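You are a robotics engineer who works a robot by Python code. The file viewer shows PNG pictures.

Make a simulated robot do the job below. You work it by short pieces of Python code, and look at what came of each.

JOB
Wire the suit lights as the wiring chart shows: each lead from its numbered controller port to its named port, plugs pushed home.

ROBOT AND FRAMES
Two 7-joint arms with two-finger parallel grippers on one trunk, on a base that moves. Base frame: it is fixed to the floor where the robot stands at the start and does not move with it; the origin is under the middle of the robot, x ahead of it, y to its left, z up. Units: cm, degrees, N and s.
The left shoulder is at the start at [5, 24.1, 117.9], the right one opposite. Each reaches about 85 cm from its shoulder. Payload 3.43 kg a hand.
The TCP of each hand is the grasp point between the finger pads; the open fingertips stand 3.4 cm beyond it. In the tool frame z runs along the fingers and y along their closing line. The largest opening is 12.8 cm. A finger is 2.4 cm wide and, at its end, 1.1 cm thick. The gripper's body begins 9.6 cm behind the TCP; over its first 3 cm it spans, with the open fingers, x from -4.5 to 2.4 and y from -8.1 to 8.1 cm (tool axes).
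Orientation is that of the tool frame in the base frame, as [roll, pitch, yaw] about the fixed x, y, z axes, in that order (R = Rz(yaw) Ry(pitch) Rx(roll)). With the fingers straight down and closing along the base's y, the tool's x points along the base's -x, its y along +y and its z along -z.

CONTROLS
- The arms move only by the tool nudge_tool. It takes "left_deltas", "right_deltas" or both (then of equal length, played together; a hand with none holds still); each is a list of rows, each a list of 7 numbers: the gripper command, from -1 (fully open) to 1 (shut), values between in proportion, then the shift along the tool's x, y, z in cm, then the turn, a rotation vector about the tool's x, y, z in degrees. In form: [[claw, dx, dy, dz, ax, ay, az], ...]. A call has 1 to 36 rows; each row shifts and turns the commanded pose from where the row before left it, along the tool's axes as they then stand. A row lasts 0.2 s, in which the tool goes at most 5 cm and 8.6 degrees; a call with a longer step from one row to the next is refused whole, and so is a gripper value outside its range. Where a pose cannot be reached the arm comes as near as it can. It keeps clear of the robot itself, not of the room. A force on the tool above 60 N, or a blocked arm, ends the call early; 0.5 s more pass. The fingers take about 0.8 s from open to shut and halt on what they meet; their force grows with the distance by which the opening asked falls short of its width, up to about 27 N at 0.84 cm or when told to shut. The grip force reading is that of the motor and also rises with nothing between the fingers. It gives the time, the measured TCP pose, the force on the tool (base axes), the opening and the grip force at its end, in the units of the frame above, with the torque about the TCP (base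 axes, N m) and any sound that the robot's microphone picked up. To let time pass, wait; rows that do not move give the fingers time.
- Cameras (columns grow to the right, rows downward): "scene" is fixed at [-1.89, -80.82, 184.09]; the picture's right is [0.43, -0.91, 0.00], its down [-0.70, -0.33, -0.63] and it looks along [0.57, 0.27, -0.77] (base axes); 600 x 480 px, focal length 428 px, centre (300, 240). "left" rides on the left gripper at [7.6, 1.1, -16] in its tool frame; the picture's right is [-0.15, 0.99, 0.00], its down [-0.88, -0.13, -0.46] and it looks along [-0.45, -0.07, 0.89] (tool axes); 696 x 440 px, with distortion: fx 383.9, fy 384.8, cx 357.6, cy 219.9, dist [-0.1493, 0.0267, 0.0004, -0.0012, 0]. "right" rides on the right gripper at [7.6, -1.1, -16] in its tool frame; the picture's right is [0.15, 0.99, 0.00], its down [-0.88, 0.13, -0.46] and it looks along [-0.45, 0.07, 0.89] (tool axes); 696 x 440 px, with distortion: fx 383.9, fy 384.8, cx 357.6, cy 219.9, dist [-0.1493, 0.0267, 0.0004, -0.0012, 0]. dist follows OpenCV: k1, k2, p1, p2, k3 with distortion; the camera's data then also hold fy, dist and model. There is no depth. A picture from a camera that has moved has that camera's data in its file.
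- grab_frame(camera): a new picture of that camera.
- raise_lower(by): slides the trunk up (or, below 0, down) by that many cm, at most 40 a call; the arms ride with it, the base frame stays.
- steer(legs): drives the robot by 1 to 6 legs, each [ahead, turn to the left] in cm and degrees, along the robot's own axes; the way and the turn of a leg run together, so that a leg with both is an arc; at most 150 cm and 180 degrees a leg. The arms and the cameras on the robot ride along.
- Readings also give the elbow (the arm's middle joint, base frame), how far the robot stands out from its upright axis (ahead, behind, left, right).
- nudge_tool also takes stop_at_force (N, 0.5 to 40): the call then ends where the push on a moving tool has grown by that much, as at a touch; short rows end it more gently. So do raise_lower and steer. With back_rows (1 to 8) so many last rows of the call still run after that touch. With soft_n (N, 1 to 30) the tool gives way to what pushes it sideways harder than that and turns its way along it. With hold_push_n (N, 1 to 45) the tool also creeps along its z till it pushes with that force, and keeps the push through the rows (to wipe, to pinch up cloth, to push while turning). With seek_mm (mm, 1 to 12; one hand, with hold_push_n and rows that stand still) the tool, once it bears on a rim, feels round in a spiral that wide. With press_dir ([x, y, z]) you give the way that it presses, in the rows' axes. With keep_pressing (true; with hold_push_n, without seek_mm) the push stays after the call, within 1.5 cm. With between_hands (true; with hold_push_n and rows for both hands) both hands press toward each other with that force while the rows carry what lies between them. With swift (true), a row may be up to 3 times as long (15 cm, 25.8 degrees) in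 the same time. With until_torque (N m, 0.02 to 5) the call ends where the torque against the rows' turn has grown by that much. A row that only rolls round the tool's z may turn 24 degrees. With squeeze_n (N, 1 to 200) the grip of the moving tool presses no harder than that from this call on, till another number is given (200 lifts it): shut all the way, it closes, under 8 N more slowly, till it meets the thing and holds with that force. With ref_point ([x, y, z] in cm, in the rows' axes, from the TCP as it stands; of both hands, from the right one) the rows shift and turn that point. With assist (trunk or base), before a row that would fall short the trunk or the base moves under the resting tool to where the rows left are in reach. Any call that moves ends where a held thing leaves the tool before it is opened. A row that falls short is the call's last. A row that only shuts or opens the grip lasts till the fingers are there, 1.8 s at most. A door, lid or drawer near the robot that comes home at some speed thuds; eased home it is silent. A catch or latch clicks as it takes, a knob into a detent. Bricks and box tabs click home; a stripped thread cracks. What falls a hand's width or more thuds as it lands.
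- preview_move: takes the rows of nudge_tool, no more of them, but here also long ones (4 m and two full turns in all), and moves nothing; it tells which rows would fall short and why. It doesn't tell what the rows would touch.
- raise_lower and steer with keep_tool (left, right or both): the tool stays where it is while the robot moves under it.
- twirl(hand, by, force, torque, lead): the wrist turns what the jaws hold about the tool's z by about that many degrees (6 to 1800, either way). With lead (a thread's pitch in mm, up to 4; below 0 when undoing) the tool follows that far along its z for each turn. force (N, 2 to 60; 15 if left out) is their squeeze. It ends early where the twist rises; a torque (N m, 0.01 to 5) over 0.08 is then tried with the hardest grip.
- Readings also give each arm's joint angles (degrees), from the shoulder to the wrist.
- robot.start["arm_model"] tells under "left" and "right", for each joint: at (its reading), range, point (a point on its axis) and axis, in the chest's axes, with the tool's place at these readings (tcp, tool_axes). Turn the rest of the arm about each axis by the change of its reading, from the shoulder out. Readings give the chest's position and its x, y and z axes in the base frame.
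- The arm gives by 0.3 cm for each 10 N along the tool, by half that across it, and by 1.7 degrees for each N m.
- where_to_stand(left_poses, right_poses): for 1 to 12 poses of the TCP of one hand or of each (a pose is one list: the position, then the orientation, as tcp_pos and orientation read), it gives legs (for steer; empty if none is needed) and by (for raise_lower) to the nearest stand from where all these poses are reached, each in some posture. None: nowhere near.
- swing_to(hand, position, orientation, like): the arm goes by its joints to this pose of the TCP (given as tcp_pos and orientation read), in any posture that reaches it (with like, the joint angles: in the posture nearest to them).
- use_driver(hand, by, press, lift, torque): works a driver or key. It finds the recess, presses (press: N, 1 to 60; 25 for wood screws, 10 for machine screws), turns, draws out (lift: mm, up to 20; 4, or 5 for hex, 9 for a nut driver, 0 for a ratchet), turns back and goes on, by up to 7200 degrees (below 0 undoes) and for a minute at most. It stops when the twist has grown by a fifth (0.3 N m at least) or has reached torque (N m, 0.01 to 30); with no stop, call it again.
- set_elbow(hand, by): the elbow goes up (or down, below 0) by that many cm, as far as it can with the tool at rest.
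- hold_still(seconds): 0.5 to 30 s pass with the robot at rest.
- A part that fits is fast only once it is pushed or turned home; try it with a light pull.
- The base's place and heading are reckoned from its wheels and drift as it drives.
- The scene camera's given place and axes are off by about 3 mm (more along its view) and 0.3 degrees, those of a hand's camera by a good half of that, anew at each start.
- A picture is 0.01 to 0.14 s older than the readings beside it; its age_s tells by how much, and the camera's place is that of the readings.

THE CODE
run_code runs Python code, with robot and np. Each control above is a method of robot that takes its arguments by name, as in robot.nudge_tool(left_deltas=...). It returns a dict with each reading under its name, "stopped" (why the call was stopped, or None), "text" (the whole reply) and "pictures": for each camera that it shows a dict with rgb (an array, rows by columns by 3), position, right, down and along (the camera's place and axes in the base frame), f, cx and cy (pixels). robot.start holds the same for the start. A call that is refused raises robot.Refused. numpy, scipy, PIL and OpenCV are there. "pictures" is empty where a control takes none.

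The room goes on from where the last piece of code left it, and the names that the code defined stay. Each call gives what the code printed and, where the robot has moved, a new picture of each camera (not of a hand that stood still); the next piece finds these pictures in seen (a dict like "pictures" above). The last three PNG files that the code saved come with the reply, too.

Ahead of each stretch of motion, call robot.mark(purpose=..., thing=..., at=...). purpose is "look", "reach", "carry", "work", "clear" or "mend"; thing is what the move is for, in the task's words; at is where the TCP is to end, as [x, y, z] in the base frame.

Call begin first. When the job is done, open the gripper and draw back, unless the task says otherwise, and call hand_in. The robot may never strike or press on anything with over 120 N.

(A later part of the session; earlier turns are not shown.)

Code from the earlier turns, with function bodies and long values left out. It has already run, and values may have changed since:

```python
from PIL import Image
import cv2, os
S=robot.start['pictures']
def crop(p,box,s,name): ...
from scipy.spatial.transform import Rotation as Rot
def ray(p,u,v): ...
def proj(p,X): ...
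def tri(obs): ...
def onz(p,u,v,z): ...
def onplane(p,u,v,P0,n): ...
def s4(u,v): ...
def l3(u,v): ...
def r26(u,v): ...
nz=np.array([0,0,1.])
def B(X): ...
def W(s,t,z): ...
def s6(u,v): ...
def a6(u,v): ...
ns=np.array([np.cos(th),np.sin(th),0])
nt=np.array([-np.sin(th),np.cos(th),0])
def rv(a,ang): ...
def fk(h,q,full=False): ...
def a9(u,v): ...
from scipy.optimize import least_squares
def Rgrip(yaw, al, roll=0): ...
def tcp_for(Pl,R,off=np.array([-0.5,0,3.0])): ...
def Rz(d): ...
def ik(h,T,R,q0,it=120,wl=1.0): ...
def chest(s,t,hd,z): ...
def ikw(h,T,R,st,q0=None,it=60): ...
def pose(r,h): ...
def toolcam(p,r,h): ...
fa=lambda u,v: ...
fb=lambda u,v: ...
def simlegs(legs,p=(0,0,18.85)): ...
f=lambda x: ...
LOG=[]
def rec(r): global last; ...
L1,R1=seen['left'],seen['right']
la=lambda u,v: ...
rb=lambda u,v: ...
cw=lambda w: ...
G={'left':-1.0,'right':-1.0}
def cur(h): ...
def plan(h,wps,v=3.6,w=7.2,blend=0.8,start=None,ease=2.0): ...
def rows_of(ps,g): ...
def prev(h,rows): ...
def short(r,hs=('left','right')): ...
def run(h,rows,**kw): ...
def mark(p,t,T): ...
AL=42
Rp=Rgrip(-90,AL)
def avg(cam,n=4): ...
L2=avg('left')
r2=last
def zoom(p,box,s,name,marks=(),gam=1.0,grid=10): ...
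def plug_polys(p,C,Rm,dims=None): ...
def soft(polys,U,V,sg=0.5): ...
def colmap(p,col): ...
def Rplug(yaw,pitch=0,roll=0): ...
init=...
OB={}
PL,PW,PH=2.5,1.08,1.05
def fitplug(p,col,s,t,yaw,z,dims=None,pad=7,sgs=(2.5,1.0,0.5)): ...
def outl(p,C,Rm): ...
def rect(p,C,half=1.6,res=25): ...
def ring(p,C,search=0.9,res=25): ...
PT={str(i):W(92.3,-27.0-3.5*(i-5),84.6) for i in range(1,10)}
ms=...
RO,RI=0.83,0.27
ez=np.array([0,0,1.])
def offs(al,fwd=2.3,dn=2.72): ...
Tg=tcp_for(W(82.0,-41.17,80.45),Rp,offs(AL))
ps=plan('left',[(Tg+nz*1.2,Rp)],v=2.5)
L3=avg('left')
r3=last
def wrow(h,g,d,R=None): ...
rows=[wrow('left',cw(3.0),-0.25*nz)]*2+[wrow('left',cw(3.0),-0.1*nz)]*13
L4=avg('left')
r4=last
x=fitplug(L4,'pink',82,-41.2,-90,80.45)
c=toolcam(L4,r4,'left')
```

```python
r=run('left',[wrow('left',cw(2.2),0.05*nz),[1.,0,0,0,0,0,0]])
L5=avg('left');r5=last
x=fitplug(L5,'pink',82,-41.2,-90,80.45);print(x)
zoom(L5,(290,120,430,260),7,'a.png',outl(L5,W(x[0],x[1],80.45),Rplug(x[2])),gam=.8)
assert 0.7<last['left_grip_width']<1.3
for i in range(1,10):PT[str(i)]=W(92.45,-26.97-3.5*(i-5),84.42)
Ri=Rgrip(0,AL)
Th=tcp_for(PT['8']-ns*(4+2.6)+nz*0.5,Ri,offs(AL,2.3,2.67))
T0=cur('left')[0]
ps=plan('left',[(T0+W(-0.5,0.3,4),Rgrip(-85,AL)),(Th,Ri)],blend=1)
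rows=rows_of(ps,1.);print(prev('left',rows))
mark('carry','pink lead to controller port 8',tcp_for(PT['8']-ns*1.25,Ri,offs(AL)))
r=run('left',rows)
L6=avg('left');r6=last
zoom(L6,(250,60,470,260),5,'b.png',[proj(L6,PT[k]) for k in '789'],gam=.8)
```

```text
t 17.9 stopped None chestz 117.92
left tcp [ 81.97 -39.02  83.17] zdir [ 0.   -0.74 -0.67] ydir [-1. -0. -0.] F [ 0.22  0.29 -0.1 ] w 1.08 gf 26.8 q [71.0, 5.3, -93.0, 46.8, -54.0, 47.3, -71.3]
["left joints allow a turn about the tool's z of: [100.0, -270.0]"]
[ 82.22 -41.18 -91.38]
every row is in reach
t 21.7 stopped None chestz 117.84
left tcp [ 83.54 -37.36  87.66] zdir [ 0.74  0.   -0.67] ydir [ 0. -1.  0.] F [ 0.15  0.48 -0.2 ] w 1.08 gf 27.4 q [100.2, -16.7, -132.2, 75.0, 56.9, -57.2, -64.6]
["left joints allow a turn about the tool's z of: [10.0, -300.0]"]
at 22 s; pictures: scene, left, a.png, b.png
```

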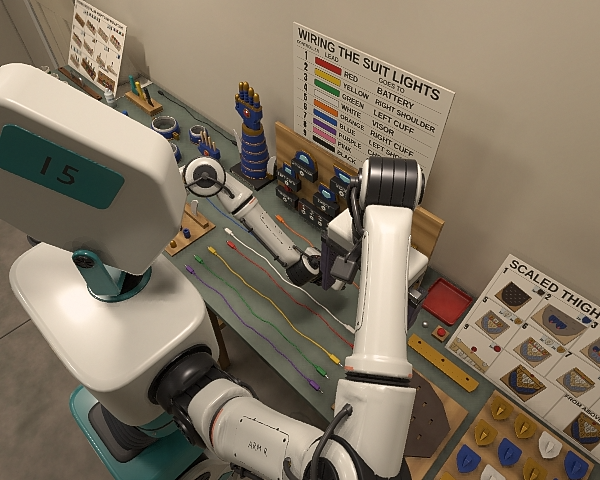

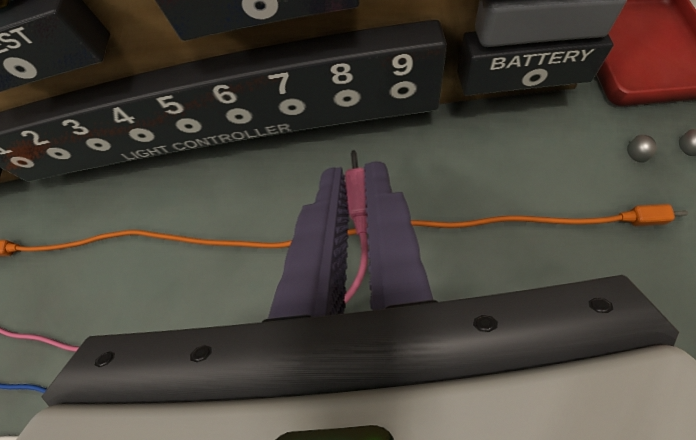

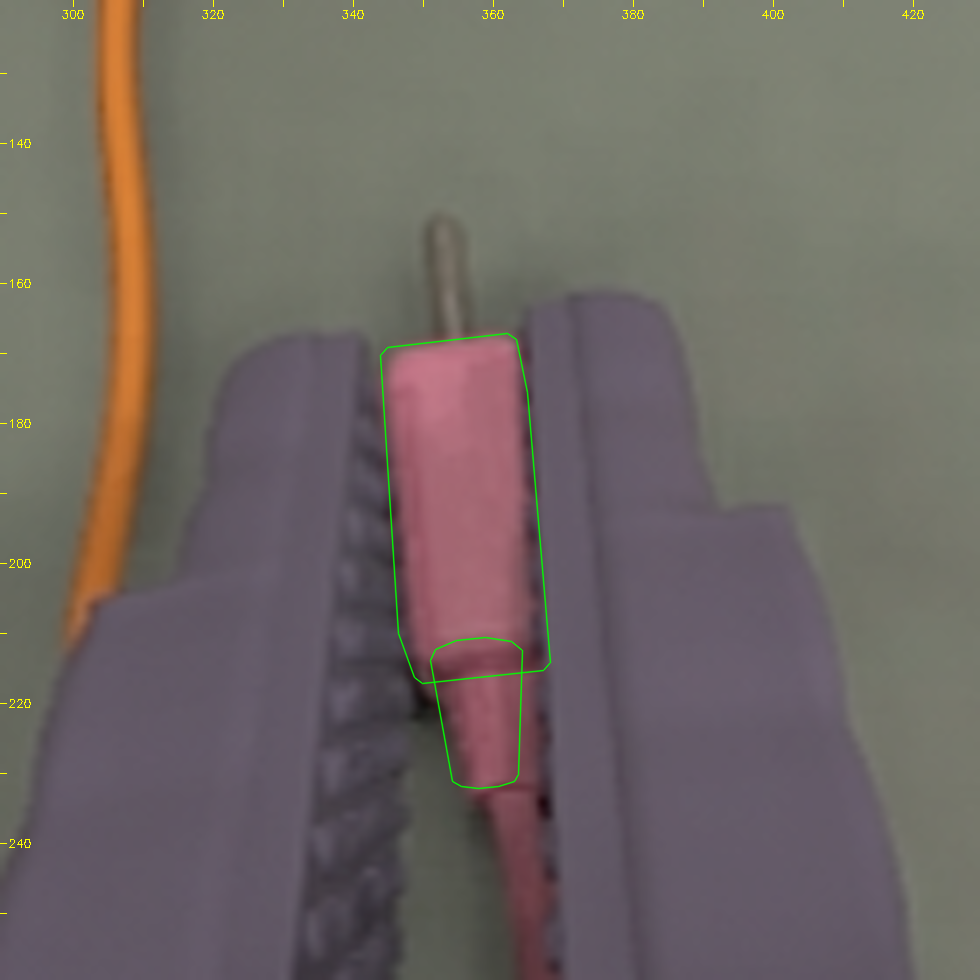

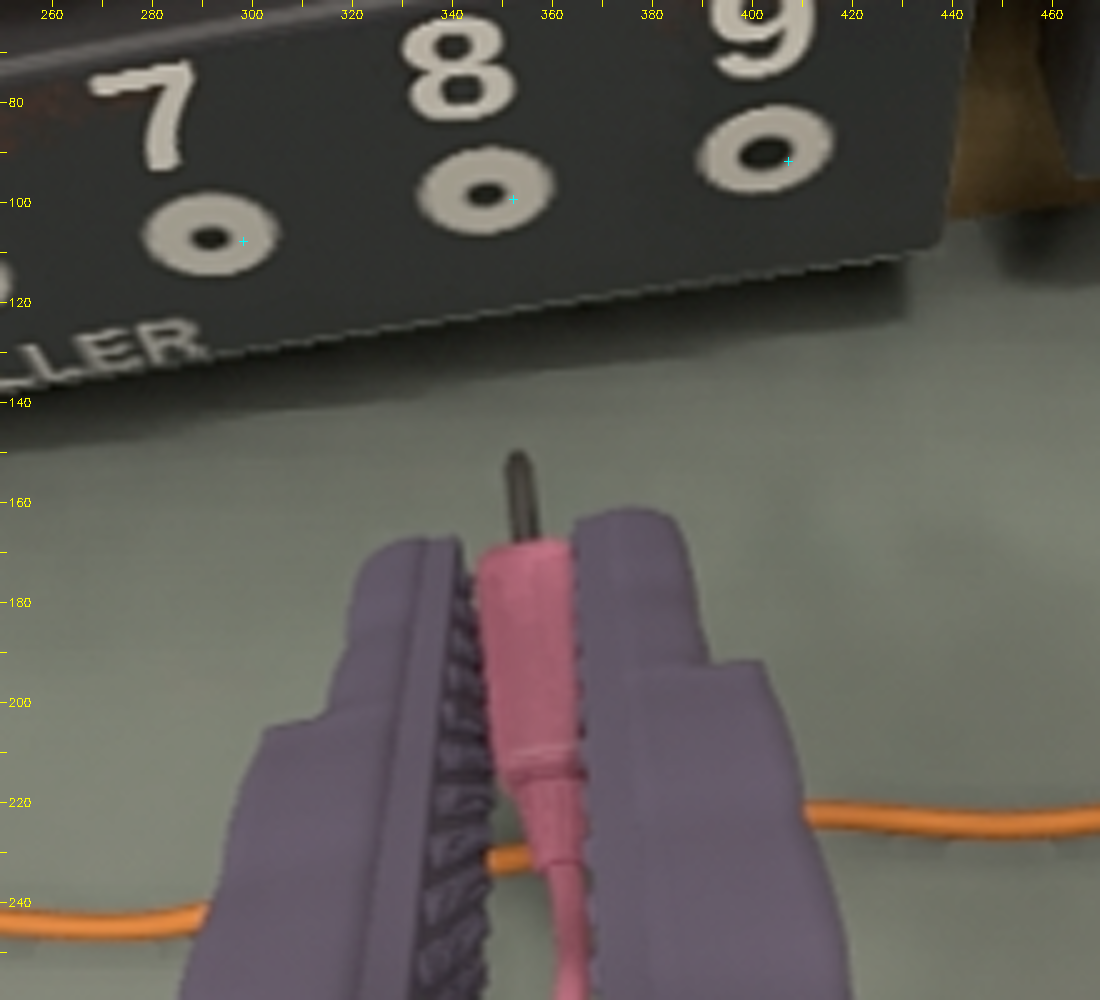

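```python
def ring(p,C,search=0.6,res=25,barrel=False):
    im,g_=rect(p,C,search+1.05,res);a=im.astype(np.float32).min(2)
    n=int(1.05*res);k=np.arange(-n,n+1)/res;rr=np.hypot(*np.meshgrid(k,k))
    t=(1/(1+np.exp((rr-RO)/.04))/(1+np.exp(((0.37 if barrel else 0.24)-rr)/.04))).astype(np.float32)
    m=cv2.matchTemplate(a,t,cv2.TM_CCOEFF_NORMED);j,i=np.unravel_index(m.argmax(),m.shape);sc_=m[j,i]
    di=dj=0
    if 0<i<m.shape[1]-1 and 0<j<m.shape[0]-1:
        di=.5*(m[j,i-1]-m[j,i+1])/(m[j,i-1]-2*m[j,i]+m[j,i+1]);dj=.5*(m[j-1,i]-m[j+1,i])/(m[j-1,i]-2*m[j,i]+m[j+1,i])
    else: sc_=0
    X=C-(g_[0]+(i+n+di)/res)*nt-(g_[0]+(j+n+dj)/res)*nz
    return proj(p,X),float(sc_)
BAR=('1','9','BATT','TRIG')
def inview(p,X,m=14):
    d=np.asarray(X)-p['position'];z=d@p['along']
    if z<3 or np.hypot(d@p['right'],d@p['down'])/z>1.35:return False
    u,v=proj(p,X);return m<u<696-m and m<v<440-m
def rings(p,PT_,search=0.6,thr=0.88):
    o={}
    for k,X in PT_.items():
        if inview(p,X):
            uv,s_=ring(p,X,search,barrel=k in BAR)
            if s_>thr:o[k]=uv
    return o
for k in PT:
    if not k.isdigit():PT[k]=PT[k]+0.15*ns
PICS={'L1':('left',L1),'R1':('right',R1),'L2':('left',L2),'L3':('left',L3),'L4':('left',L4),'L6':('left',L6)}
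OB={}
for nm,(h,p) in PICS.items():
    o=rings(p,PT,1.0);print(nm,list(o))
    for k,uv in o.items():OB[(k,nm)]=uv
pl0={'pinkR':(82.05,-41.2,-90),'orangeR':(83.5,-56.6,-94),'redR':(69.8,-54,-90),'yellowR':(63.8,-51.6,-90),'greenR':(59.1,-51.3,-90),'purpleR':(55.3,-52.5,-90),'purpleL':(54.7,-2.5,90),'greenL':(58.8,-1.2,90),'yellowL':(63.8,-1.4,90),'redL':(69.3,-3.8,90)}
for k,(s,t,y) in pl0.items():
    for nm,(h,p) in PICS.items():
        if (k,nm) in(('orangeR','L1'),('pinkR','L6')) or (k!='orangeR' and nm=='L6') or (k[-1]=='L' and nm not in('L1','R1')):continue
        if not inview(p,W(s,t,80.45),22):continue
        x=fitplug(p,k[:-1],s,t,y,80.45);OB[(k,nm)]=proj(p,W(x[0],x[1],80.45))
def camadj(p,d):
    # d: shift (cm) and turn (deg) in the camera's own axes
    A=np.column_stack([p['right'],p['down'],p['along']]);U_,_,Vt=np.linalg.svd(A);A=U_@Vt
    q=dict(p);q['position']=p['position']+A@d[:3];A=A@Rot.from_rotvec(np.radians(d[3:6])).as_matrix()
    q['right'],q['down'],q['along']=A.T;return q
def bundle(PICS,OB,sp=0.07,sr=0.05):
    names=list(PICS);oth=sorted({k for k,_ in OB if not k.isdigit() and k in PT});pls=sorted({k for k,_ in OB if k not in PT})
    x0=np.r_[np.zeros(12),92.45,-26.97,84.42,0,3.5,80.42,np.concatenate([[B(PT[k])[1]+26.97,B(PT[k])[2]-84.42] for k in oth]),np.concatenate([pl0[k][:2] for k in pls]),np.zeros(6*len(names))]
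    def unpack(x):
        s,t,z,a,sp_,zp=x[12:18];C=W(s,t,z);tt=Rz(a)@nt;X={str(i):C-(i-5)*sp_*tt for i in range(1,10)};j=18
        for k in oth:X[k]=C+x[j]*tt+x[j+1]*nz;j+=2
        for k in pls:X[k]=W(x[j],x[j+1],zp);j+=2
        return X,x[j:].reshape(-1,6)
    def f(x):
        X,D=unpack(x);cams={nm:camadj(PICS[nm][1],(x[:6] if PICS[nm][0]=='left' else x[6:12])+D[i]) for i,nm in enumerate(names)}
        r=[(proj(cams[nm],X[k])-uv)/(0.25 if k in PT else 0.6) for (k,nm),uv in OB.items()]
        return np.r_[np.concatenate(r),x[:12]/np.tile([.2,.2,.2,.2,.2,.2],2),(D/np.array([sp]*3+[sr]*3)).ravel()]
    so=least_squares(f,x0,loss='soft_l1',f_scale=2);x=so.x;X,D=unpack(x)
    sd=np.sqrt(np.diag(np.linalg.inv(so.jac.T@so.jac)))
    print('rms',np.sqrt(np.mean(so.fun[:2*len(OB)]**2)),'\nmountL',x[:6],sd[:6],'\nmountR',x[6:12],sd[6:12],'\npanel',x[12:18],sd[12:18]);print(D)
    for k in oth:print(k,B(X[k]-X['5']),end=';')
    return x,X,D
xb,XB,DB=bundle(PICS,OB)
```

```text
L1 ['1', '2', '3', '4', '5', '6', '7', '8', '9', 'BATT', 'RCUFF', 'CHEST', 'BELT']
R1 ['5', '6', '7', '8', '9', 'BATT']
L2 ['8', '9', 'BATT', 'RCUFF']
L3 ['8', '9', 'BATT']
L4 ['8', '9', 'BATT']
L6 ['1', '2', '3', '4', '5', '6', '7', '8', '9', 'BATT', 'CHEST']
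rms 0.17700119875582995 
mountL [ 0.11 -0.   -0.05  0.02  0.01  0.01] [0.05 0.07 0.12 0.09 0.06 0.13] 
mountR [ 0.14  0.05  0.02 -0.08  0.12  0.03] [0.15 0.16 0.15 0.13 0.12 0.13] 
panel [ 92.14 -26.83  84.91   0.23   3.49  80.57] [0.07 0.06 0.13 0.15 0.01 0.13]
[[ 0.01 -0.01 -0.01  0.01  0.01 -0.04]
 [ 0.02  0.01  0.   -0.    0.01  0.  ]
 [-0.06 -0.01 -0.01  0.   -0.01  0.02]
 [-0.02  0.01 -0.05  0.01  0.   -0.01]
 [ 0.05 -0.02  0.01 -0.    0.01  0.03]
 [ 0.03  0.03  0.06 -0.01 -0.01  0.01]]
BATT [  0.09 -22.44  -0.3 ];BELT [ 0.03 -7.47  7.68];CHEST [-0.02  5.99  7.66];RCUFF [  0.08 -21.44   7.66];
at 22 s; pictures: none, as the robot has not moved
```

```python
MNT={'left':xb[:6].copy(),'right':xb[6:12].copy()}
ZP=xb[17]
def setpanel(x,X):
    global PN,PTT
    PN=Rz(x[15])@ns;PTT=Rz(x[15])@nt
    for k in PT:
        if k in X:PT[k]=X[k]
    for k,(dt,dz) in {'TRIG':(22.45,-0.3),'LCUFF':(21.45,7.67),'LSH':(15,15.67),'VISOR':(0,17.67),'RSH':(-15,15.67)}.items():
        if k not in X:PT[k]=PT['5']+dt*PTT+dz*nz
setpanel(xb,XB)
def camA(p): return np.column_stack([p['right'],p['down'],p['along']])
def locate(p,h,sp=0.08,sr=0.06,thr=0.88):
    p0=camadj(p,MNT[h]);o=rings(p0,PT,0.6,thr)
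    if not o: print('no rings');return p0,o
    f=lambda d:np.r_[np.concatenate([(proj(camadj(p0,d),PT[k])-uv)/0.2 for k,uv in o.items()]),d/np.array([sp]*3+[sr]*3)]
    so=least_squares(f,np.zeros(6),loss='soft_l1',f_scale=2)
    print('locate',list(o),so.x,'rms px',round(0.2*np.sqrt(np.mean(so.fun[:-6]**2)),2));return camadj(p0,so.x),o
c5=camadj(L5,MNT['left']);tipW=onz(c5,353.2,150.0,ZP);tipC=camA(c5).T@(tipW-c5['position']);print('tip in cam',tipC,'tip in tool',pose(r5,'left')[1].T@(tipW-pose(r5,'left')[0]),B(tipW-pose(r5,'left')[0]))
c6,_=locate(L6,'left');tip=c6['position']+camA(c6)@tipC;print(B(tip),B(PT['8']))
d=PT['8']-0.6*PN-tip
T0,R0c=cur('left')
r=run('left',rows_of(plan('left',[(T0+d,R0c)],v=1.5),1.))
L7=avg('left');r7=last
c7,o=locate(L7,'left');tip=c7['position']+camA(c7)@tipC;print('tip-port',B(tip-PT['8']))
zoom(L7,(280,90,430,230),7,'b.png',[proj(c7,PT[k]) for k in '789']+[proj(c7,tip)],gam=.8)
```

```text
tip in cam [-0.25 -4.02 22.04] tip in tool [ 1.28 -0.02  5.3 ] [ 0.03 -4.79 -2.6 ]
locate ['1', '2', '3', '4', '5', '6', '7', '8', '9', 'BATT', 'CHEST'] [ 0.03  0.03  0.06 -0.01 -0.01  0.01] rms px 0.03
[ 88.39 -37.36  84.93] [ 92.18 -37.3   84.91]
t 23.2 stopped None chestz 117.7
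left tcp [ 86.74 -37.33  87.71] zdir [ 0.74 -0.   -0.67] ydir [ 0.   -1.    0.01] F [-0.89  0.44 -0.6 ] w 1.08 gf 26.7 q [93.9, -13.3, -125.2, 67.5, 52.6, -58.2, -74.3]
["left joints allow a turn about the tool's z of: [50.0, -290.0]"]
locate ['2', '3', '4', '5', '6', '7', '8', '9', 'BATT', 'BELT'] [-0.   -0.07 -0.11  0.    0.06  0.06] rms px 0.06
tip-port [-0.57 -0.05  0.15]
at 23 s; pictures: scene, left, b.png
```

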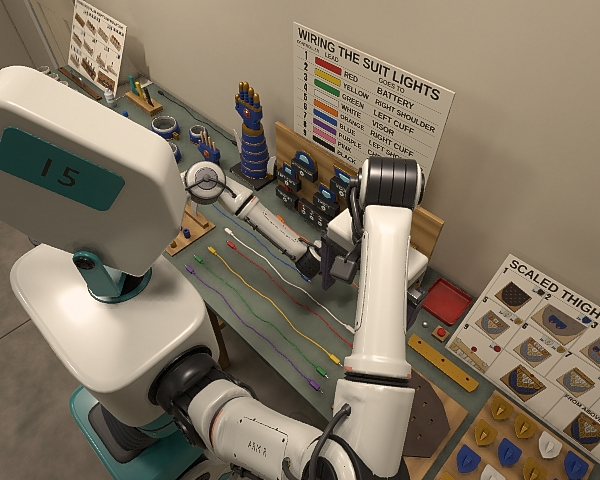

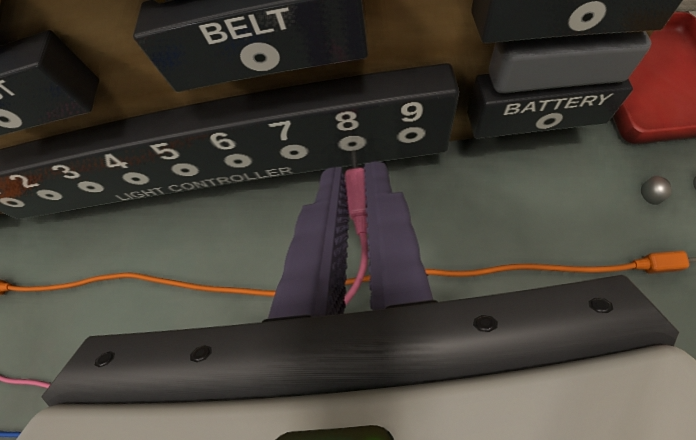

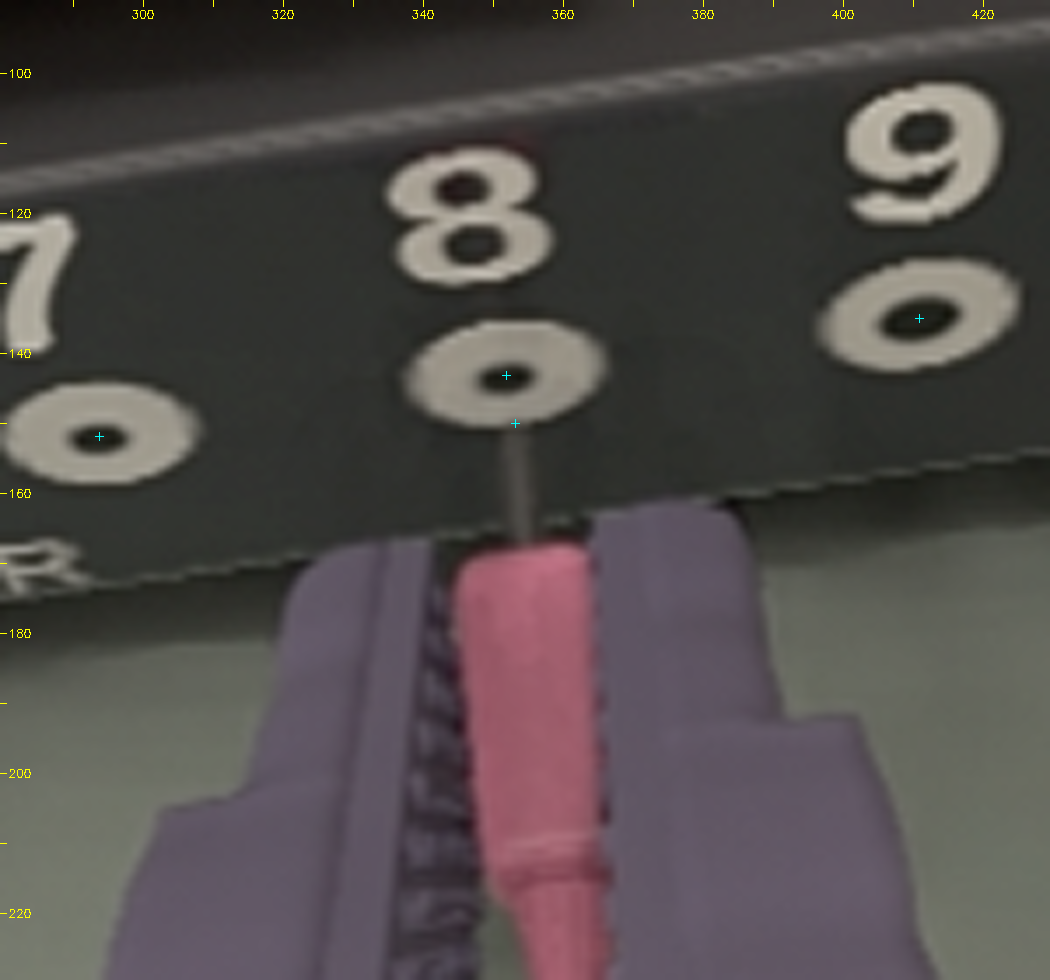

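```python
PICS['L7']=('left',L7)
for k,uv in o.items():OB[(k,'L7')]=uv
OB[('orangeR','L7')]=proj(L7,W(*fitplug(L7,'orange',83.5,-56.6,-94,80.45)[:2],80.45))
xb,XB,DB=bundle(PICS,OB);MNT={'left':xb[:6].copy(),'right':xb[6:12].copy()};ZP=xb[17];setpanel(xb,XB)
c5=camadj(L5,MNT['left']);tipW=onz(c5,353.2,150.0,ZP);tipC=camA(c5).T@(tipW-c5['position'])
c7,o=locate(L7,'left');tip=c7['position']+camA(c7)@tipC;e=PT['8']-tip;print('\nport-tip',B(e))
lat=e-(e@PN)*PN
mark('work','pink lead into controller port 8',cur('left')[0]+e+1.3*PN)
rows=[wrow('left',1,lat+0.15*PN)]+[wrow('left',1,0.12*PN)]*16
T0=cur('left')[0]
r=run('left',rows,stop_at_force=5)
print('went',B(cur('left')[0]-T0))
L8=avg('left');r8=last
c8,o=locate(L8,'left');tip=c8['position']+camA(c8)@tipC;print('tip-port',B(tip-PT['8']))
zoom(L8,(280,110,430,230),7,'b.png',[proj(c8,PT[k]) for k in '789'],gam=.8)
```

```text
rms 0.1784665222060722 
mountL [ 0.12 -0.01 -0.07  0.03  0.02 -0.  ] [0.04 0.06 0.11 0.08 0.05 0.13] 
mountR [ 0.13  0.04  0.   -0.07  0.12  0.01] [0.15 0.16 0.15 0.13 0.12 0.13] 
panel [ 92.12 -26.82  84.9    0.27   3.49  80.56] [0.06 0.05 0.12 0.14 0.01 0.13]
[[ 0.   -0.01 -0.    0.01  0.   -0.05]
 [ 0.02  0.01  0.   -0.    0.01  0.  ]
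 [-0.05 -0.    0.   -0.   -0.02  0.01]
 [-0.01  0.02 -0.03  0.    0.01 -0.02]
 [ 0.05 -0.01  0.03 -0.01  0.01  0.02]
 [ 0.02  0.05  0.07 -0.01 -0.02 -0.  ]
 [ 0.   -0.05 -0.08  0.01  0.01  0.03]]
BATT [  0.11 -22.44  -0.3 ];BELT [ 0.04 -7.48  7.66];CHEST [-0.03  5.99  7.66];RCUFF [  0.1  -21.44   7.66];locate ['2', '3', '4', '5', '6', '7', '8', '9', 'BATT', 'RCUFF', 'BELT'] [ 0.   -0.05 -0.08  0.01  0.01  0.04] rms px 0.05

port-tip [ 0.55  0.04 -0.11]
t 26.1 stopped stopped in row 12 (left hand): the force on the tool changed by as much as was asked; the commanded pose now lies on the row's line, as far along as the tool got chestz 117.92
left tcp [ 87.78 -37.39  87.5 ] zdir [ 0.74 -0.   -0.67] ydir [ 0.   -1.    0.01] F [ 1.62 -0.4   0.  ] w 1.08 gf 26.9 q [88.2, -11.3, -118.4, 63.9, 47.0, -60.4, -80.1]
["left joints allow a turn about the tool's z of: [80.0, -260.0]", "stopped in row 12 (left hand): the force on the tool changed by as much as was asked; the commanded pose now lies on the row's line, as far along as the tool got"]
went [ 1.04 -0.07 -0.21]
locate ['2', '3', '4', '5', '6', '7', '9', 'BATT', 'RCUFF', 'BELT'] [-0.04  0.06 -0.16 -0.06 -0.06  0.04] rms px 0.07
tip-port [ 0.61 -0.01 -0.03]
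at 26 s; pictures: scene, left, b.png
```

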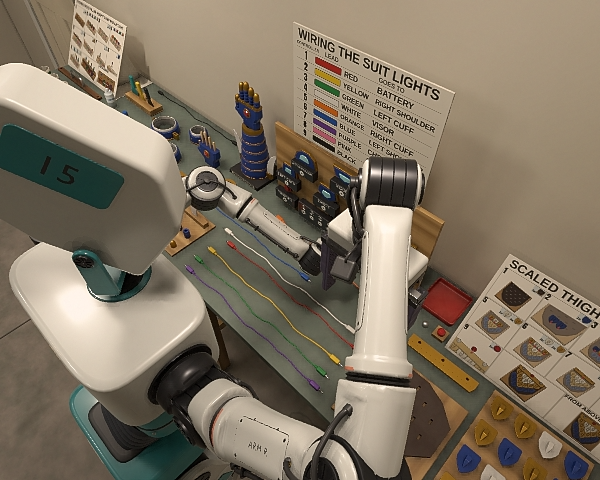

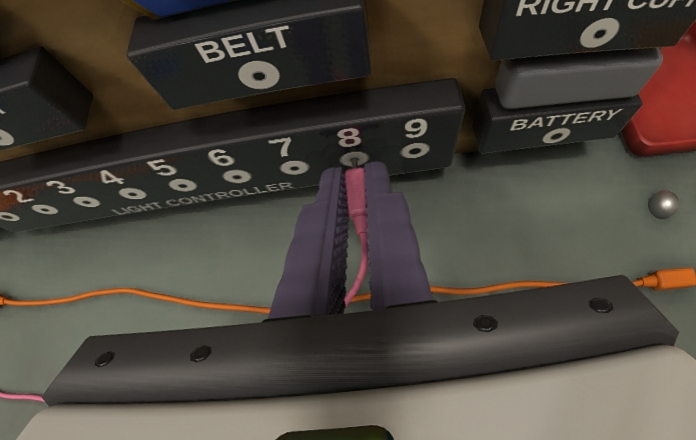

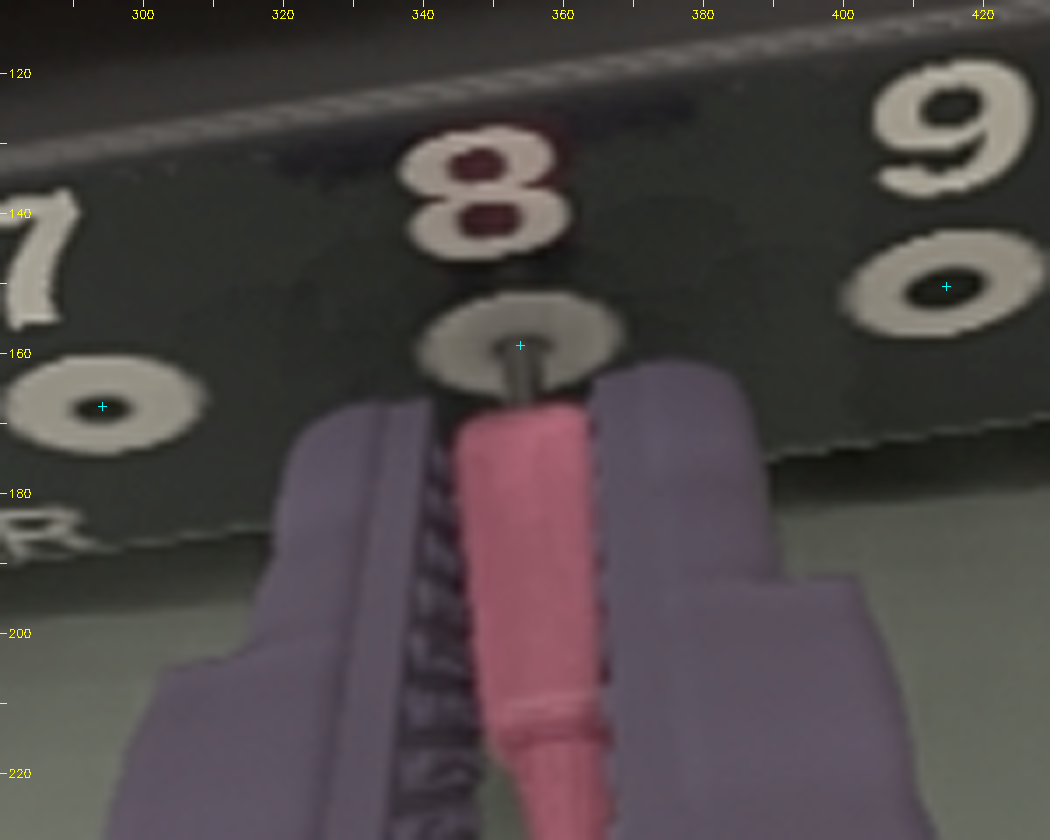

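```python
T0=cur('left')[0]
r=run('left',[wrow('left',1,0.12*PN)]*11,stop_at_force=16)
print('went',B(cur('left')[0]-T0))
L9=avg('left');r9=last
c9,o=locate(L9,'left');tip=c9['position']+camA(c9)@tipC;print('tip-port',B(tip-PT['8']))
zoom(L9,(280,110,430,230),7,'b.png',[proj(c9,PT[k]) for k in '789'],gam=.8)
```

```text
t 28.8 stopped None chestz 117.96
left tcp [ 88.65 -37.32  87.6 ] zdir [ 0.74  0.   -0.67] ydir [ 0.01 -1.    0.  ] F [-8.44  3.35  4.5 ] w 1.08 gf 26.7 q [87.5, -12.1, -118.0, 60.6, 48.1, -59.3, -82.6]
["left joints allow a turn about the tool's z of: [90.0, -260.0]", 'heard: snap']
went [0.87 0.08 0.1 ]
locate ['2', '3', '4', '5', '6', '7', '9', 'BATT', 'RCUFF', 'BELT'] [-0.05  0.13 -0.05 -0.03 -0.01  0.05] rms px 0.07
tip-port [ 1.37 -0.02 -0.04]
at 29 s; pictures: scene, left, b.png
```

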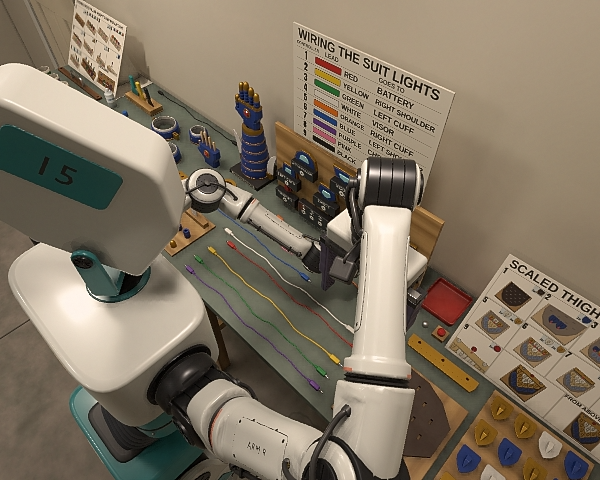

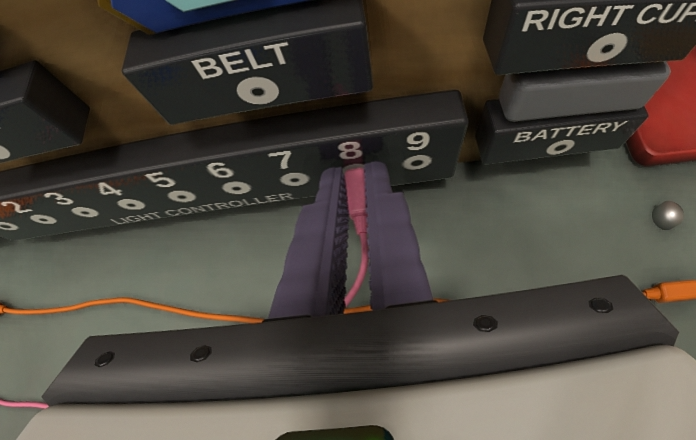

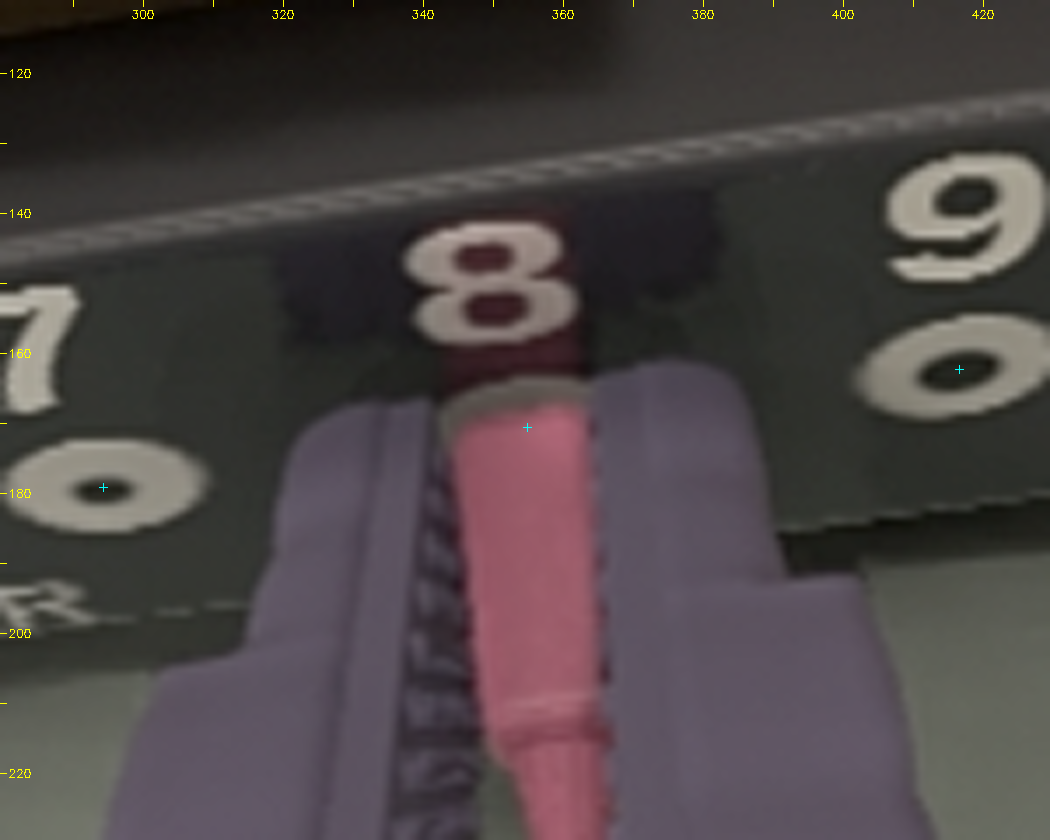

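```python
OPEN=2.3
def release(h,relief=0.25):
    T0,R0c=cur(h)
    mark('clear','let go of the plug',T0-R0c[:,2]*3)
    return run(h,[wrow(h,1,-relief*PN),[cw(OPEN),0,0,0,0,0,0]])
def gpose(s,t,yaw,al=None,up=0,roll=0):
    al=AL if al is None else al;R=Rgrip(yaw,al,roll);s_,c_=np.sin(np.radians(al)),np.cos(np.radians(al))
    dn=3.4*s_+1.2*c_-0.52; fwd=3.4*c_+1.2*s_-1.0
    return W(s,t,80.52+up)-R@offs(al,fwd,dn),R
def go(h,wps,g,check=True,**kw):
    pk={k:kw.pop(k) for k in('v','w','blend','ease') if k in kw}
    rows=rows_of(plan(h,wps,**pk),g)
    for i in range(0,len(rows),36):
        if check:
            t=prev(h,rows[i:i+36])
            if t!='every row is in reach':print('NOT RUN:',t);return None
        r=run(h,rows[i:i+36],**kw)
        if r['stopped']:break
    return r
release('left')
T0,R0c=cur('left');Tg,Rg=gpose(76.6,-28.6,-90,up=4);print(B(Tg))
mark('reach','blue lead, controller plug',Tg-4*nz)
go('left',[(T0-R0c[:,2]*2+nz*2.5,R0c,2.0),(Tg,Rg)],lambda f:cw(OPEN) if f<0.3 else cw(2.8))
La=avg('left')
```

```text
t 29.7 stopped None chestz 117.95
left tcp [ 88.87 -37.31  87.51] zdir [ 0.74  0.   -0.67] ydir [ 0. -1. -0.] F [ 0.07 -0.82  0.3 ] w 2.3 gf 0.1 q [87.3, -12.3, -118.3, 60.3, 47.5, -59.3, -82.4]
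["left joints allow a turn about the tool's z of: [90.0, -260.0]"]
[ 76.6  -26.27  87.17]
t 33.6 stopped None chestz 117.99
left tcp [ 76.57 -26.21  87.12] zdir [ 0.   -0.75 -0.67] ydir [-1.  0. -0.] F [-0.79 -0.16  0.1 ] w 2.79 gf 0.2 q [102.3, 21.0, -141.7, 81.4, 10.8, 32.9, -107.7]
["left joints allow a turn about the tool's z of: [110.0, -280.0]"]
at 34 s; pictures: scene, left
```

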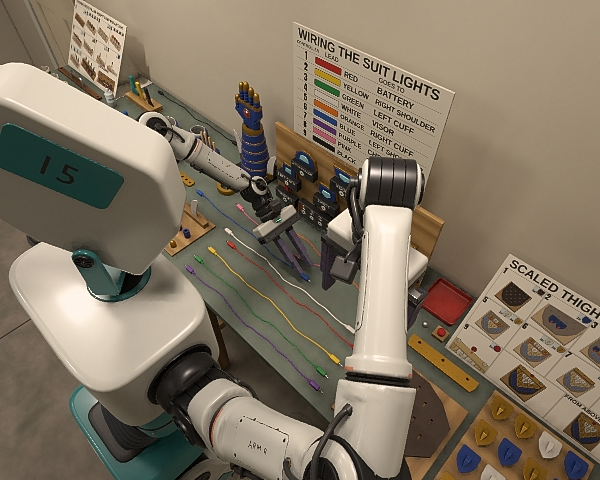

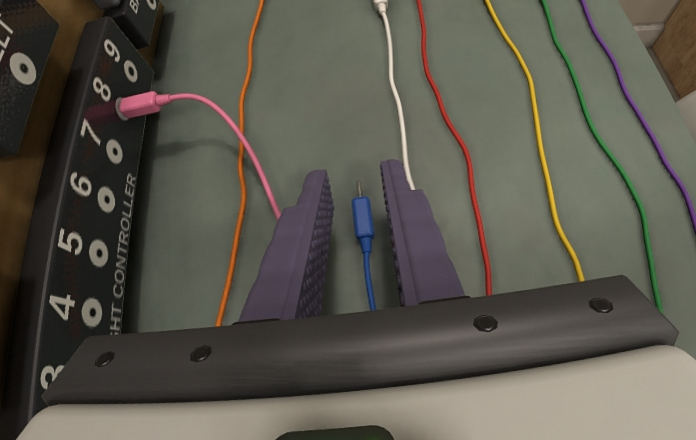

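```python
CAMT={}
for h,sg in(('left',1),('right',-1)):
    c=toolcam(L1 if h=='left' else R1,LOG[0],h);c0=toolcam(S[h],robot.start,h)
    A=(camA(c)+camA(c0))/2;U_,_,Vt=np.linalg.svd(A);CAMT[h]=(np.array([7.62,1.1*sg,-16.]),U_@Vt)
def tcp_cam(p,h):
    R=camA(p)@CAMT[h][1].T;U_,_,Vt=np.linalg.svd(R);R=U_@Vt;return p['position']-R@CAMT[h][0],R
def cur2(h,p):
    T,R=cur(h);T2,R2=tcp_cam(p,h);return (T+T2)/2,R
def findplug(h,p,col,s,t,yaw,show='a.png',z=None):
    c=camadj(p,MNT[h]);z=ZP if z is None else z;x=fitplug(c,col,s,t,yaw,z);uv=proj(c,W(x[0],x[1],z)).astype(int)
    u0,v0=int(np.clip(uv[0]-70,0,556)),int(np.clip(uv[1]-65,0,310))
    if show:zoom(c,(u0,v0,u0+140,v0+130),4,show,outl(c,W(x[0],x[1],z),Rplug(x[2])),gam=.8)
    print(col,'plug at',x);return x
HELD={}
def grasp(h,p,x,al=None,roll=0,dz=0.0,yaw=None,opening=2.8):
    Tg,Rg=gpose(x[0],x[1],x[2] if yaw is None else yaw,al,dz,roll);T0,R0c=cur2(h,p)
    ps=plan(h,[(Tg+nz*1.5,Rg),(Tg,Rg)],v=1.6,start=(T0,R0c),blend=0.5)
    rows=rows_of(ps,cw(opening))+[[cw(opening),0,0,0,0,0,0]]
    t=prev(h,rows)
    if t!='every row is in reach':print('NOT RUN',t);return False
    r=run(h,rows+[[1.,0,0,0,0,0,0]])
    q=avg(h);HELD[h]=dict(pic=q,al=AL if al is None else al,x=x,r=r)
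    return 0.85<r[h+'_grip_width']<1.25
def tipcal(h,pin=1.4):
    # pin tip in the camera's axes: on the closing plane, at the lying plug's height, at the plug's measured place along its axis
    H=HELD[h];c=camadj(H['pic'],MNT[h]);T,R=tcp_cam(H['pic'],h);a=np.cross(nz,R[:,1]);a/=np.linalg.norm(a)
    C=W(H['x'][0],H['x'][1],ZP);C=C-R[:,1]*((C-T)@R[:,1]-YOFF[h]);tip=C+a*(PL/2+pin)
    H['tipC']=camA(c).T@(tip-c['position']);H['tipT']=R.T@(tip-T);H['pin']=pin;print('tip cam',H['tipC'],'tool',H['tipT']);return c,tip
T5,R5=tcp_cam(L5,'left');YOFF={'left':float((tipW-T5)@R5[:,1]),'right':0.0};print(YOFF,B(tipW),B(T5))
def carry(h,port,thing,via=None,stand=0.7,al=None):
    H=HELD[h];Ri=Rgrip(0.27,H['al']);T0,R0c=cur2(h,H['pic'])
    Th=PT[port]-stand*PN-Ri@H['tipT']
    mark('carry',thing,Th+PN*(stand+H['pin']))
    wps=(via(T0,R0c,Th,Ri) if via else [(T0+nz*5,R0c,2.5),(Th-PN*4+nz*1.5,Ri)])+[(Th-PN*1.2,Ri,1.8),(Th,Ri,1.0)]
    ps=plan(h,wps,start=(T0,R0c),blend=0.9);rows=rows_of(ps,1.)
    t=prev(h,rows[:36])
    if t!='every row is in reach':print('NOT RUN',t);return False
    for i in range(0,len(rows),36):
        r=run(h,rows[i:i+36])
        if r['stopped']:break
    return aim(h,port)
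def aim(h,port,show='b.png'):
    H=HELD[h];q=avg(h);c,o=locate(q,h);tip=c['position']+camA(c)@H['tipC'];H['e']=PT[port]-tip;H['q']=q;H['c']=c;print('port-tip',B(H['e']))
    uv=proj(c,tip).astype(int);zoom(c,(uv[0]-70,uv[1]-45,uv[0]+70,uv[1]+75),6,show,[proj(c,PT[port]),proj(c,tip)],gam=.8);return True
x=findplug('left',La,'blue',76.6,-28.6,-90)
if grasp('left',La,x):
    c,tip=tipcal('left');print(tipC)
    carry('left','6','blue lead to controller port 6')
```

```text
{'left': 0.043473470798416874, 'right': 0.0} [ 82.   -43.82  80.56] [ 82.01 -38.93  83.24]
blue plug at [ 76.58 -28.38 -89.94]
t 35.6 stopped None chestz 117.31
left tcp [ 76.73 -26.1   83.29] zdir [-0.   -0.74 -0.67] ydir [-1.  0.  0.] F [ 0.19 -0.25 -0.3 ] w 1.1 gf 26.9 q [95.0, 22.4, -136.1, 77.4, 1.2, 32.7, -103.4]
["left joints allow a turn about the tool's z of: [100.0, -290.0]"]
tip cam [-0.26 -4.13 22.15] tool [1.35 0.04 5.55]
[-0.25 -4.03 22.06]
t 39.9 stopped None chestz 117.67
left tcp [ 86.28 -30.25  87.73] zdir [ 0.74 -0.   -0.67] ydir [ 0.   -1.    0.01] F [-0.67  0.72  0.2 ] w 1.1 gf 27.1 q [95.9, -0.6, -124.9, 82.2, 45.3, -59.2, -70.5]
["left joints allow a turn about the tool's z of: [110.0, -310.0]"]
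locate ['1', '2', '3', '4', '5', '6', '7', '9', 'BATT', 'CHEST', 'BELT'] [-0.01  0.02 -0.02 -0.02 -0.09  0.03] rms px 0.05
port-tip [ 0.77  0.02 -0.02]
at 40 s; pictures: scene, left, a.png, b.png
```

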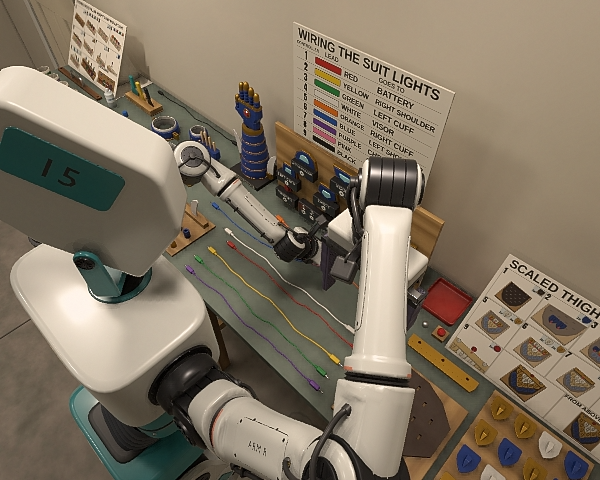

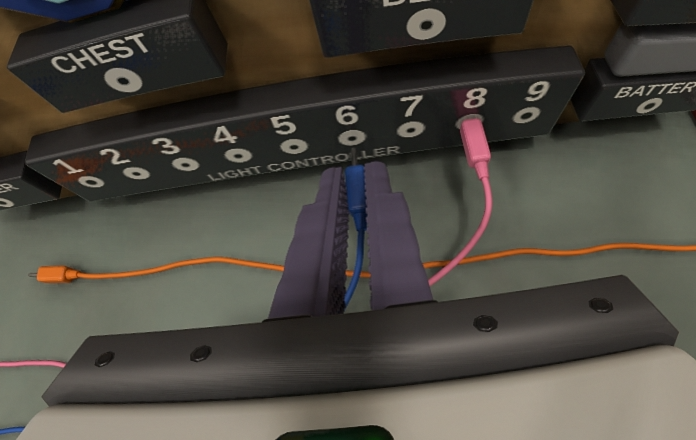

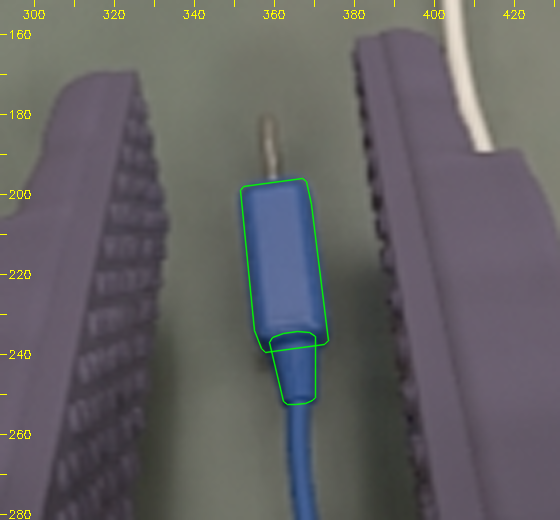

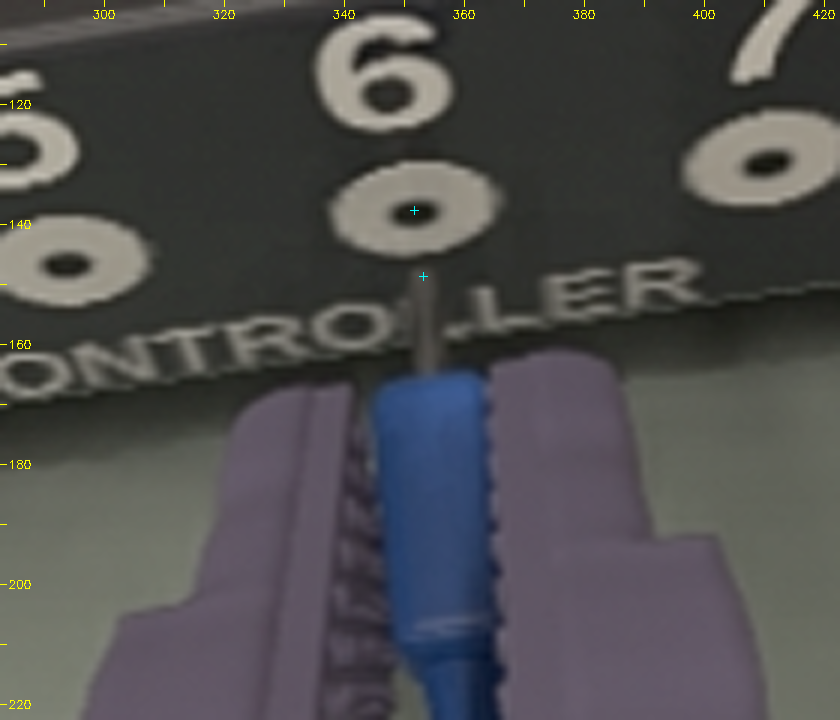

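```python
def push(h,port,thing,over=0.45,F=15,show='b.png'):
    H=HELD[h];e=H['e'];ax=e@PN;lat=e-ax*PN;T0=cur(h)[0]
    mark('work',thing,T0+e+H['pin']*PN)
    tot=ax+H['pin']+over;first=max(0.0,min(0.35,ax-0.3));n=int(np.ceil((tot-first)/0.16))
    r=run(h,[wrow(h,1,lat+first*PN)]+[wrow(h,1,(tot-first)/n*PN)]*n,stop_at_force=F)
    H['snap']='snap' in r['text'];return check(h,port,show)
def check(h,port,show='b.png'):
    H=HELD[h];aim(h,port,show);H['depth']=-H['e']@PN;print('depth %.2f of %.2f'%(H['depth'],H['pin']),'snap',H['snap']);return H['snap'] and H['depth']>H['pin']-0.2
cb=HELD['left']['c'];X=onz(cb,52,274,ZP);print(B(X))
xo=findplug('left',HELD['left']['q'],'orange',B(X)[0],B(X)[1],90)
ok=push('left','6','blue lead into controller port 6');print(ok)
```

```text
[87.44 -6.31 80.56]
orange plug at [87.42 -6.67 86.12]
t 43.6 stopped None chestz 117.71
left tcp [ 88.49 -30.29  87.73] zdir [ 0.74 -0.   -0.67] ydir [ 0.   -1.    0.01] F [-11.92   0.26   2.2 ] w 1.1 gf 27.0 q [94.7, -1.4, -124.5, 76.4, 47.3, -56.1, -74.9]
["left joints allow a turn about the tool's z of: [110.0, -310.0]", 'heard: snap']
locate ['1', '2', '3', '4', '5', '7', '9', 'BATT', 'CHEST', 'BELT'] [0.14 0.01 0.03 0.02 0.02 0.05] rms px 0.06
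port-tip [-1.31  0.02  0.  ]
depth 1.31 of 1.40 snap True
True
at 44 s; pictures: scene, left, a.png, b.png
```

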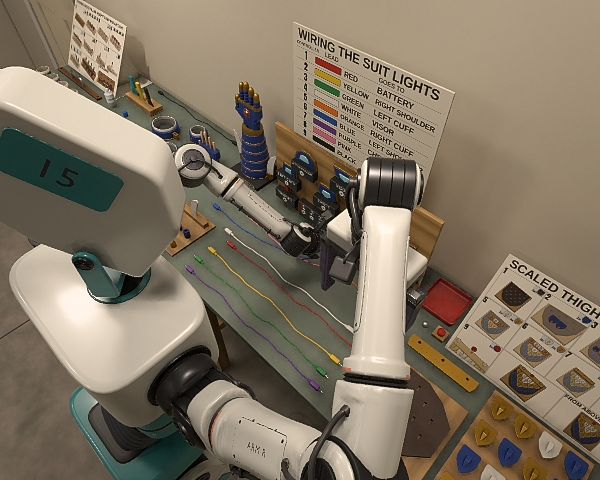

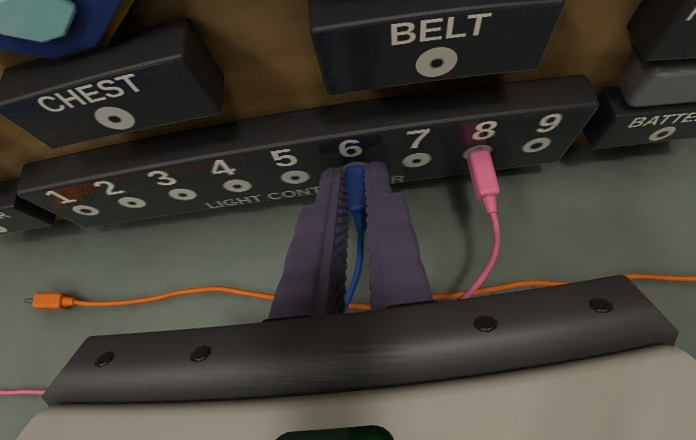

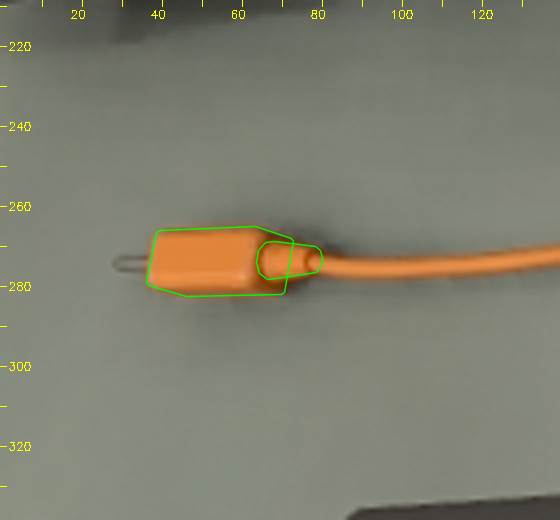

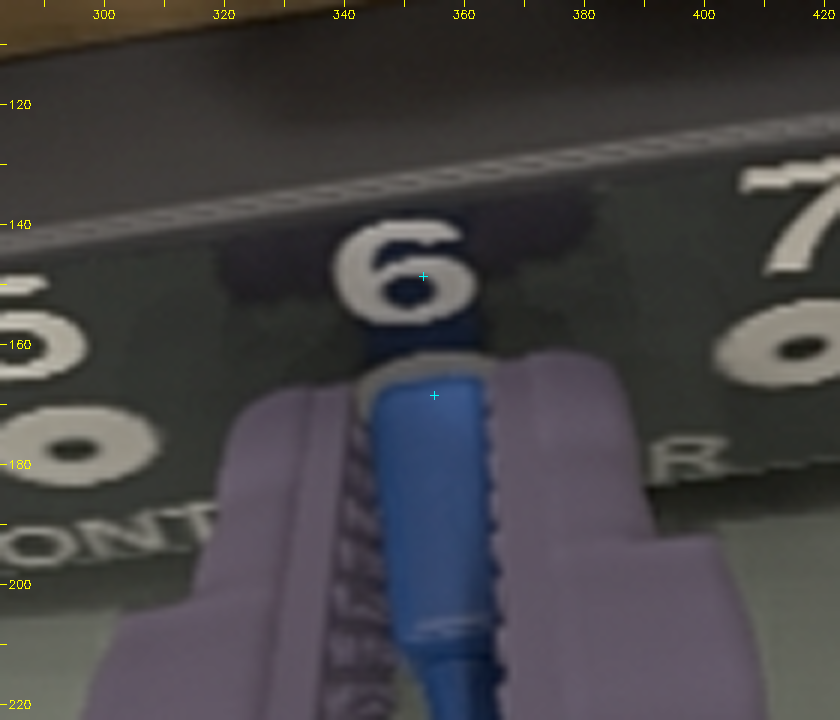

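```python
def hover(h,s,t,yaw,thing,up=4,al=None,roll=0,mid=None,opening=2.8,run_=True):
    T0,R0c=cur(h);Tg,Rg=gpose(s,t,yaw,al,up,roll)
    wps=[(T0-R0c[:,2]*2+nz*2.5,R0c,2.0)]+(mid or [])+[(Tg,Rg)]
    if not run_:return prev(h,rows_of(plan(h,wps),cw(opening))[:36])
    mark('reach',thing,Tg-up*nz)
    r=go(h,wps,lambda f:G[h] if f<0.25 else cw(opening))
    return None if r is None else avg(h)
mid=[gpose(84.5,-16,40,up=8)]
print(hover('left',87.42,-6.67,70,'',mid=mid,run_=False))
release('left',0.3)
La=hover('left',87.42,-6.67,70,'orange lead, controller plug',mid=mid)
if La is not None:x=findplug('left',La,'orange',87.42,-6.67,86)
```

```text
every row is in reach
t 44.6 stopped None chestz 117.6
left tcp [ 88.73 -30.24  87.63] zdir [ 0.74 -0.   -0.67] ydir [ 0. -1.  0.] F [-0.41 -0.35  0.6 ] w 2.29 gf 0.0 q [94.6, -1.5, -124.7, 76.2, 46.7, -56.4, -74.6]
["left joints allow a turn about the tool's z of: [110.0, -310.0]"]
t 47.9 stopped None chestz 117.44
left tcp [86.49 -8.84 87.1 ] zdir [ 0.25  0.69 -0.67] ydir [ 0.94 -0.34  0.  ] F [ 0.76 -0.06 -0.5 ] w 2.79 gf 0.1 q [88.7, -0.4, -122.4, 53.2, 69.5, -91.4, -51.4]
["left joints allow a turn about the tool's z of: [120.0, -230.0]"]
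orange plug at [87.57 -6.4  86.29]
at 48 s; pictures: scene, left, a.png
```

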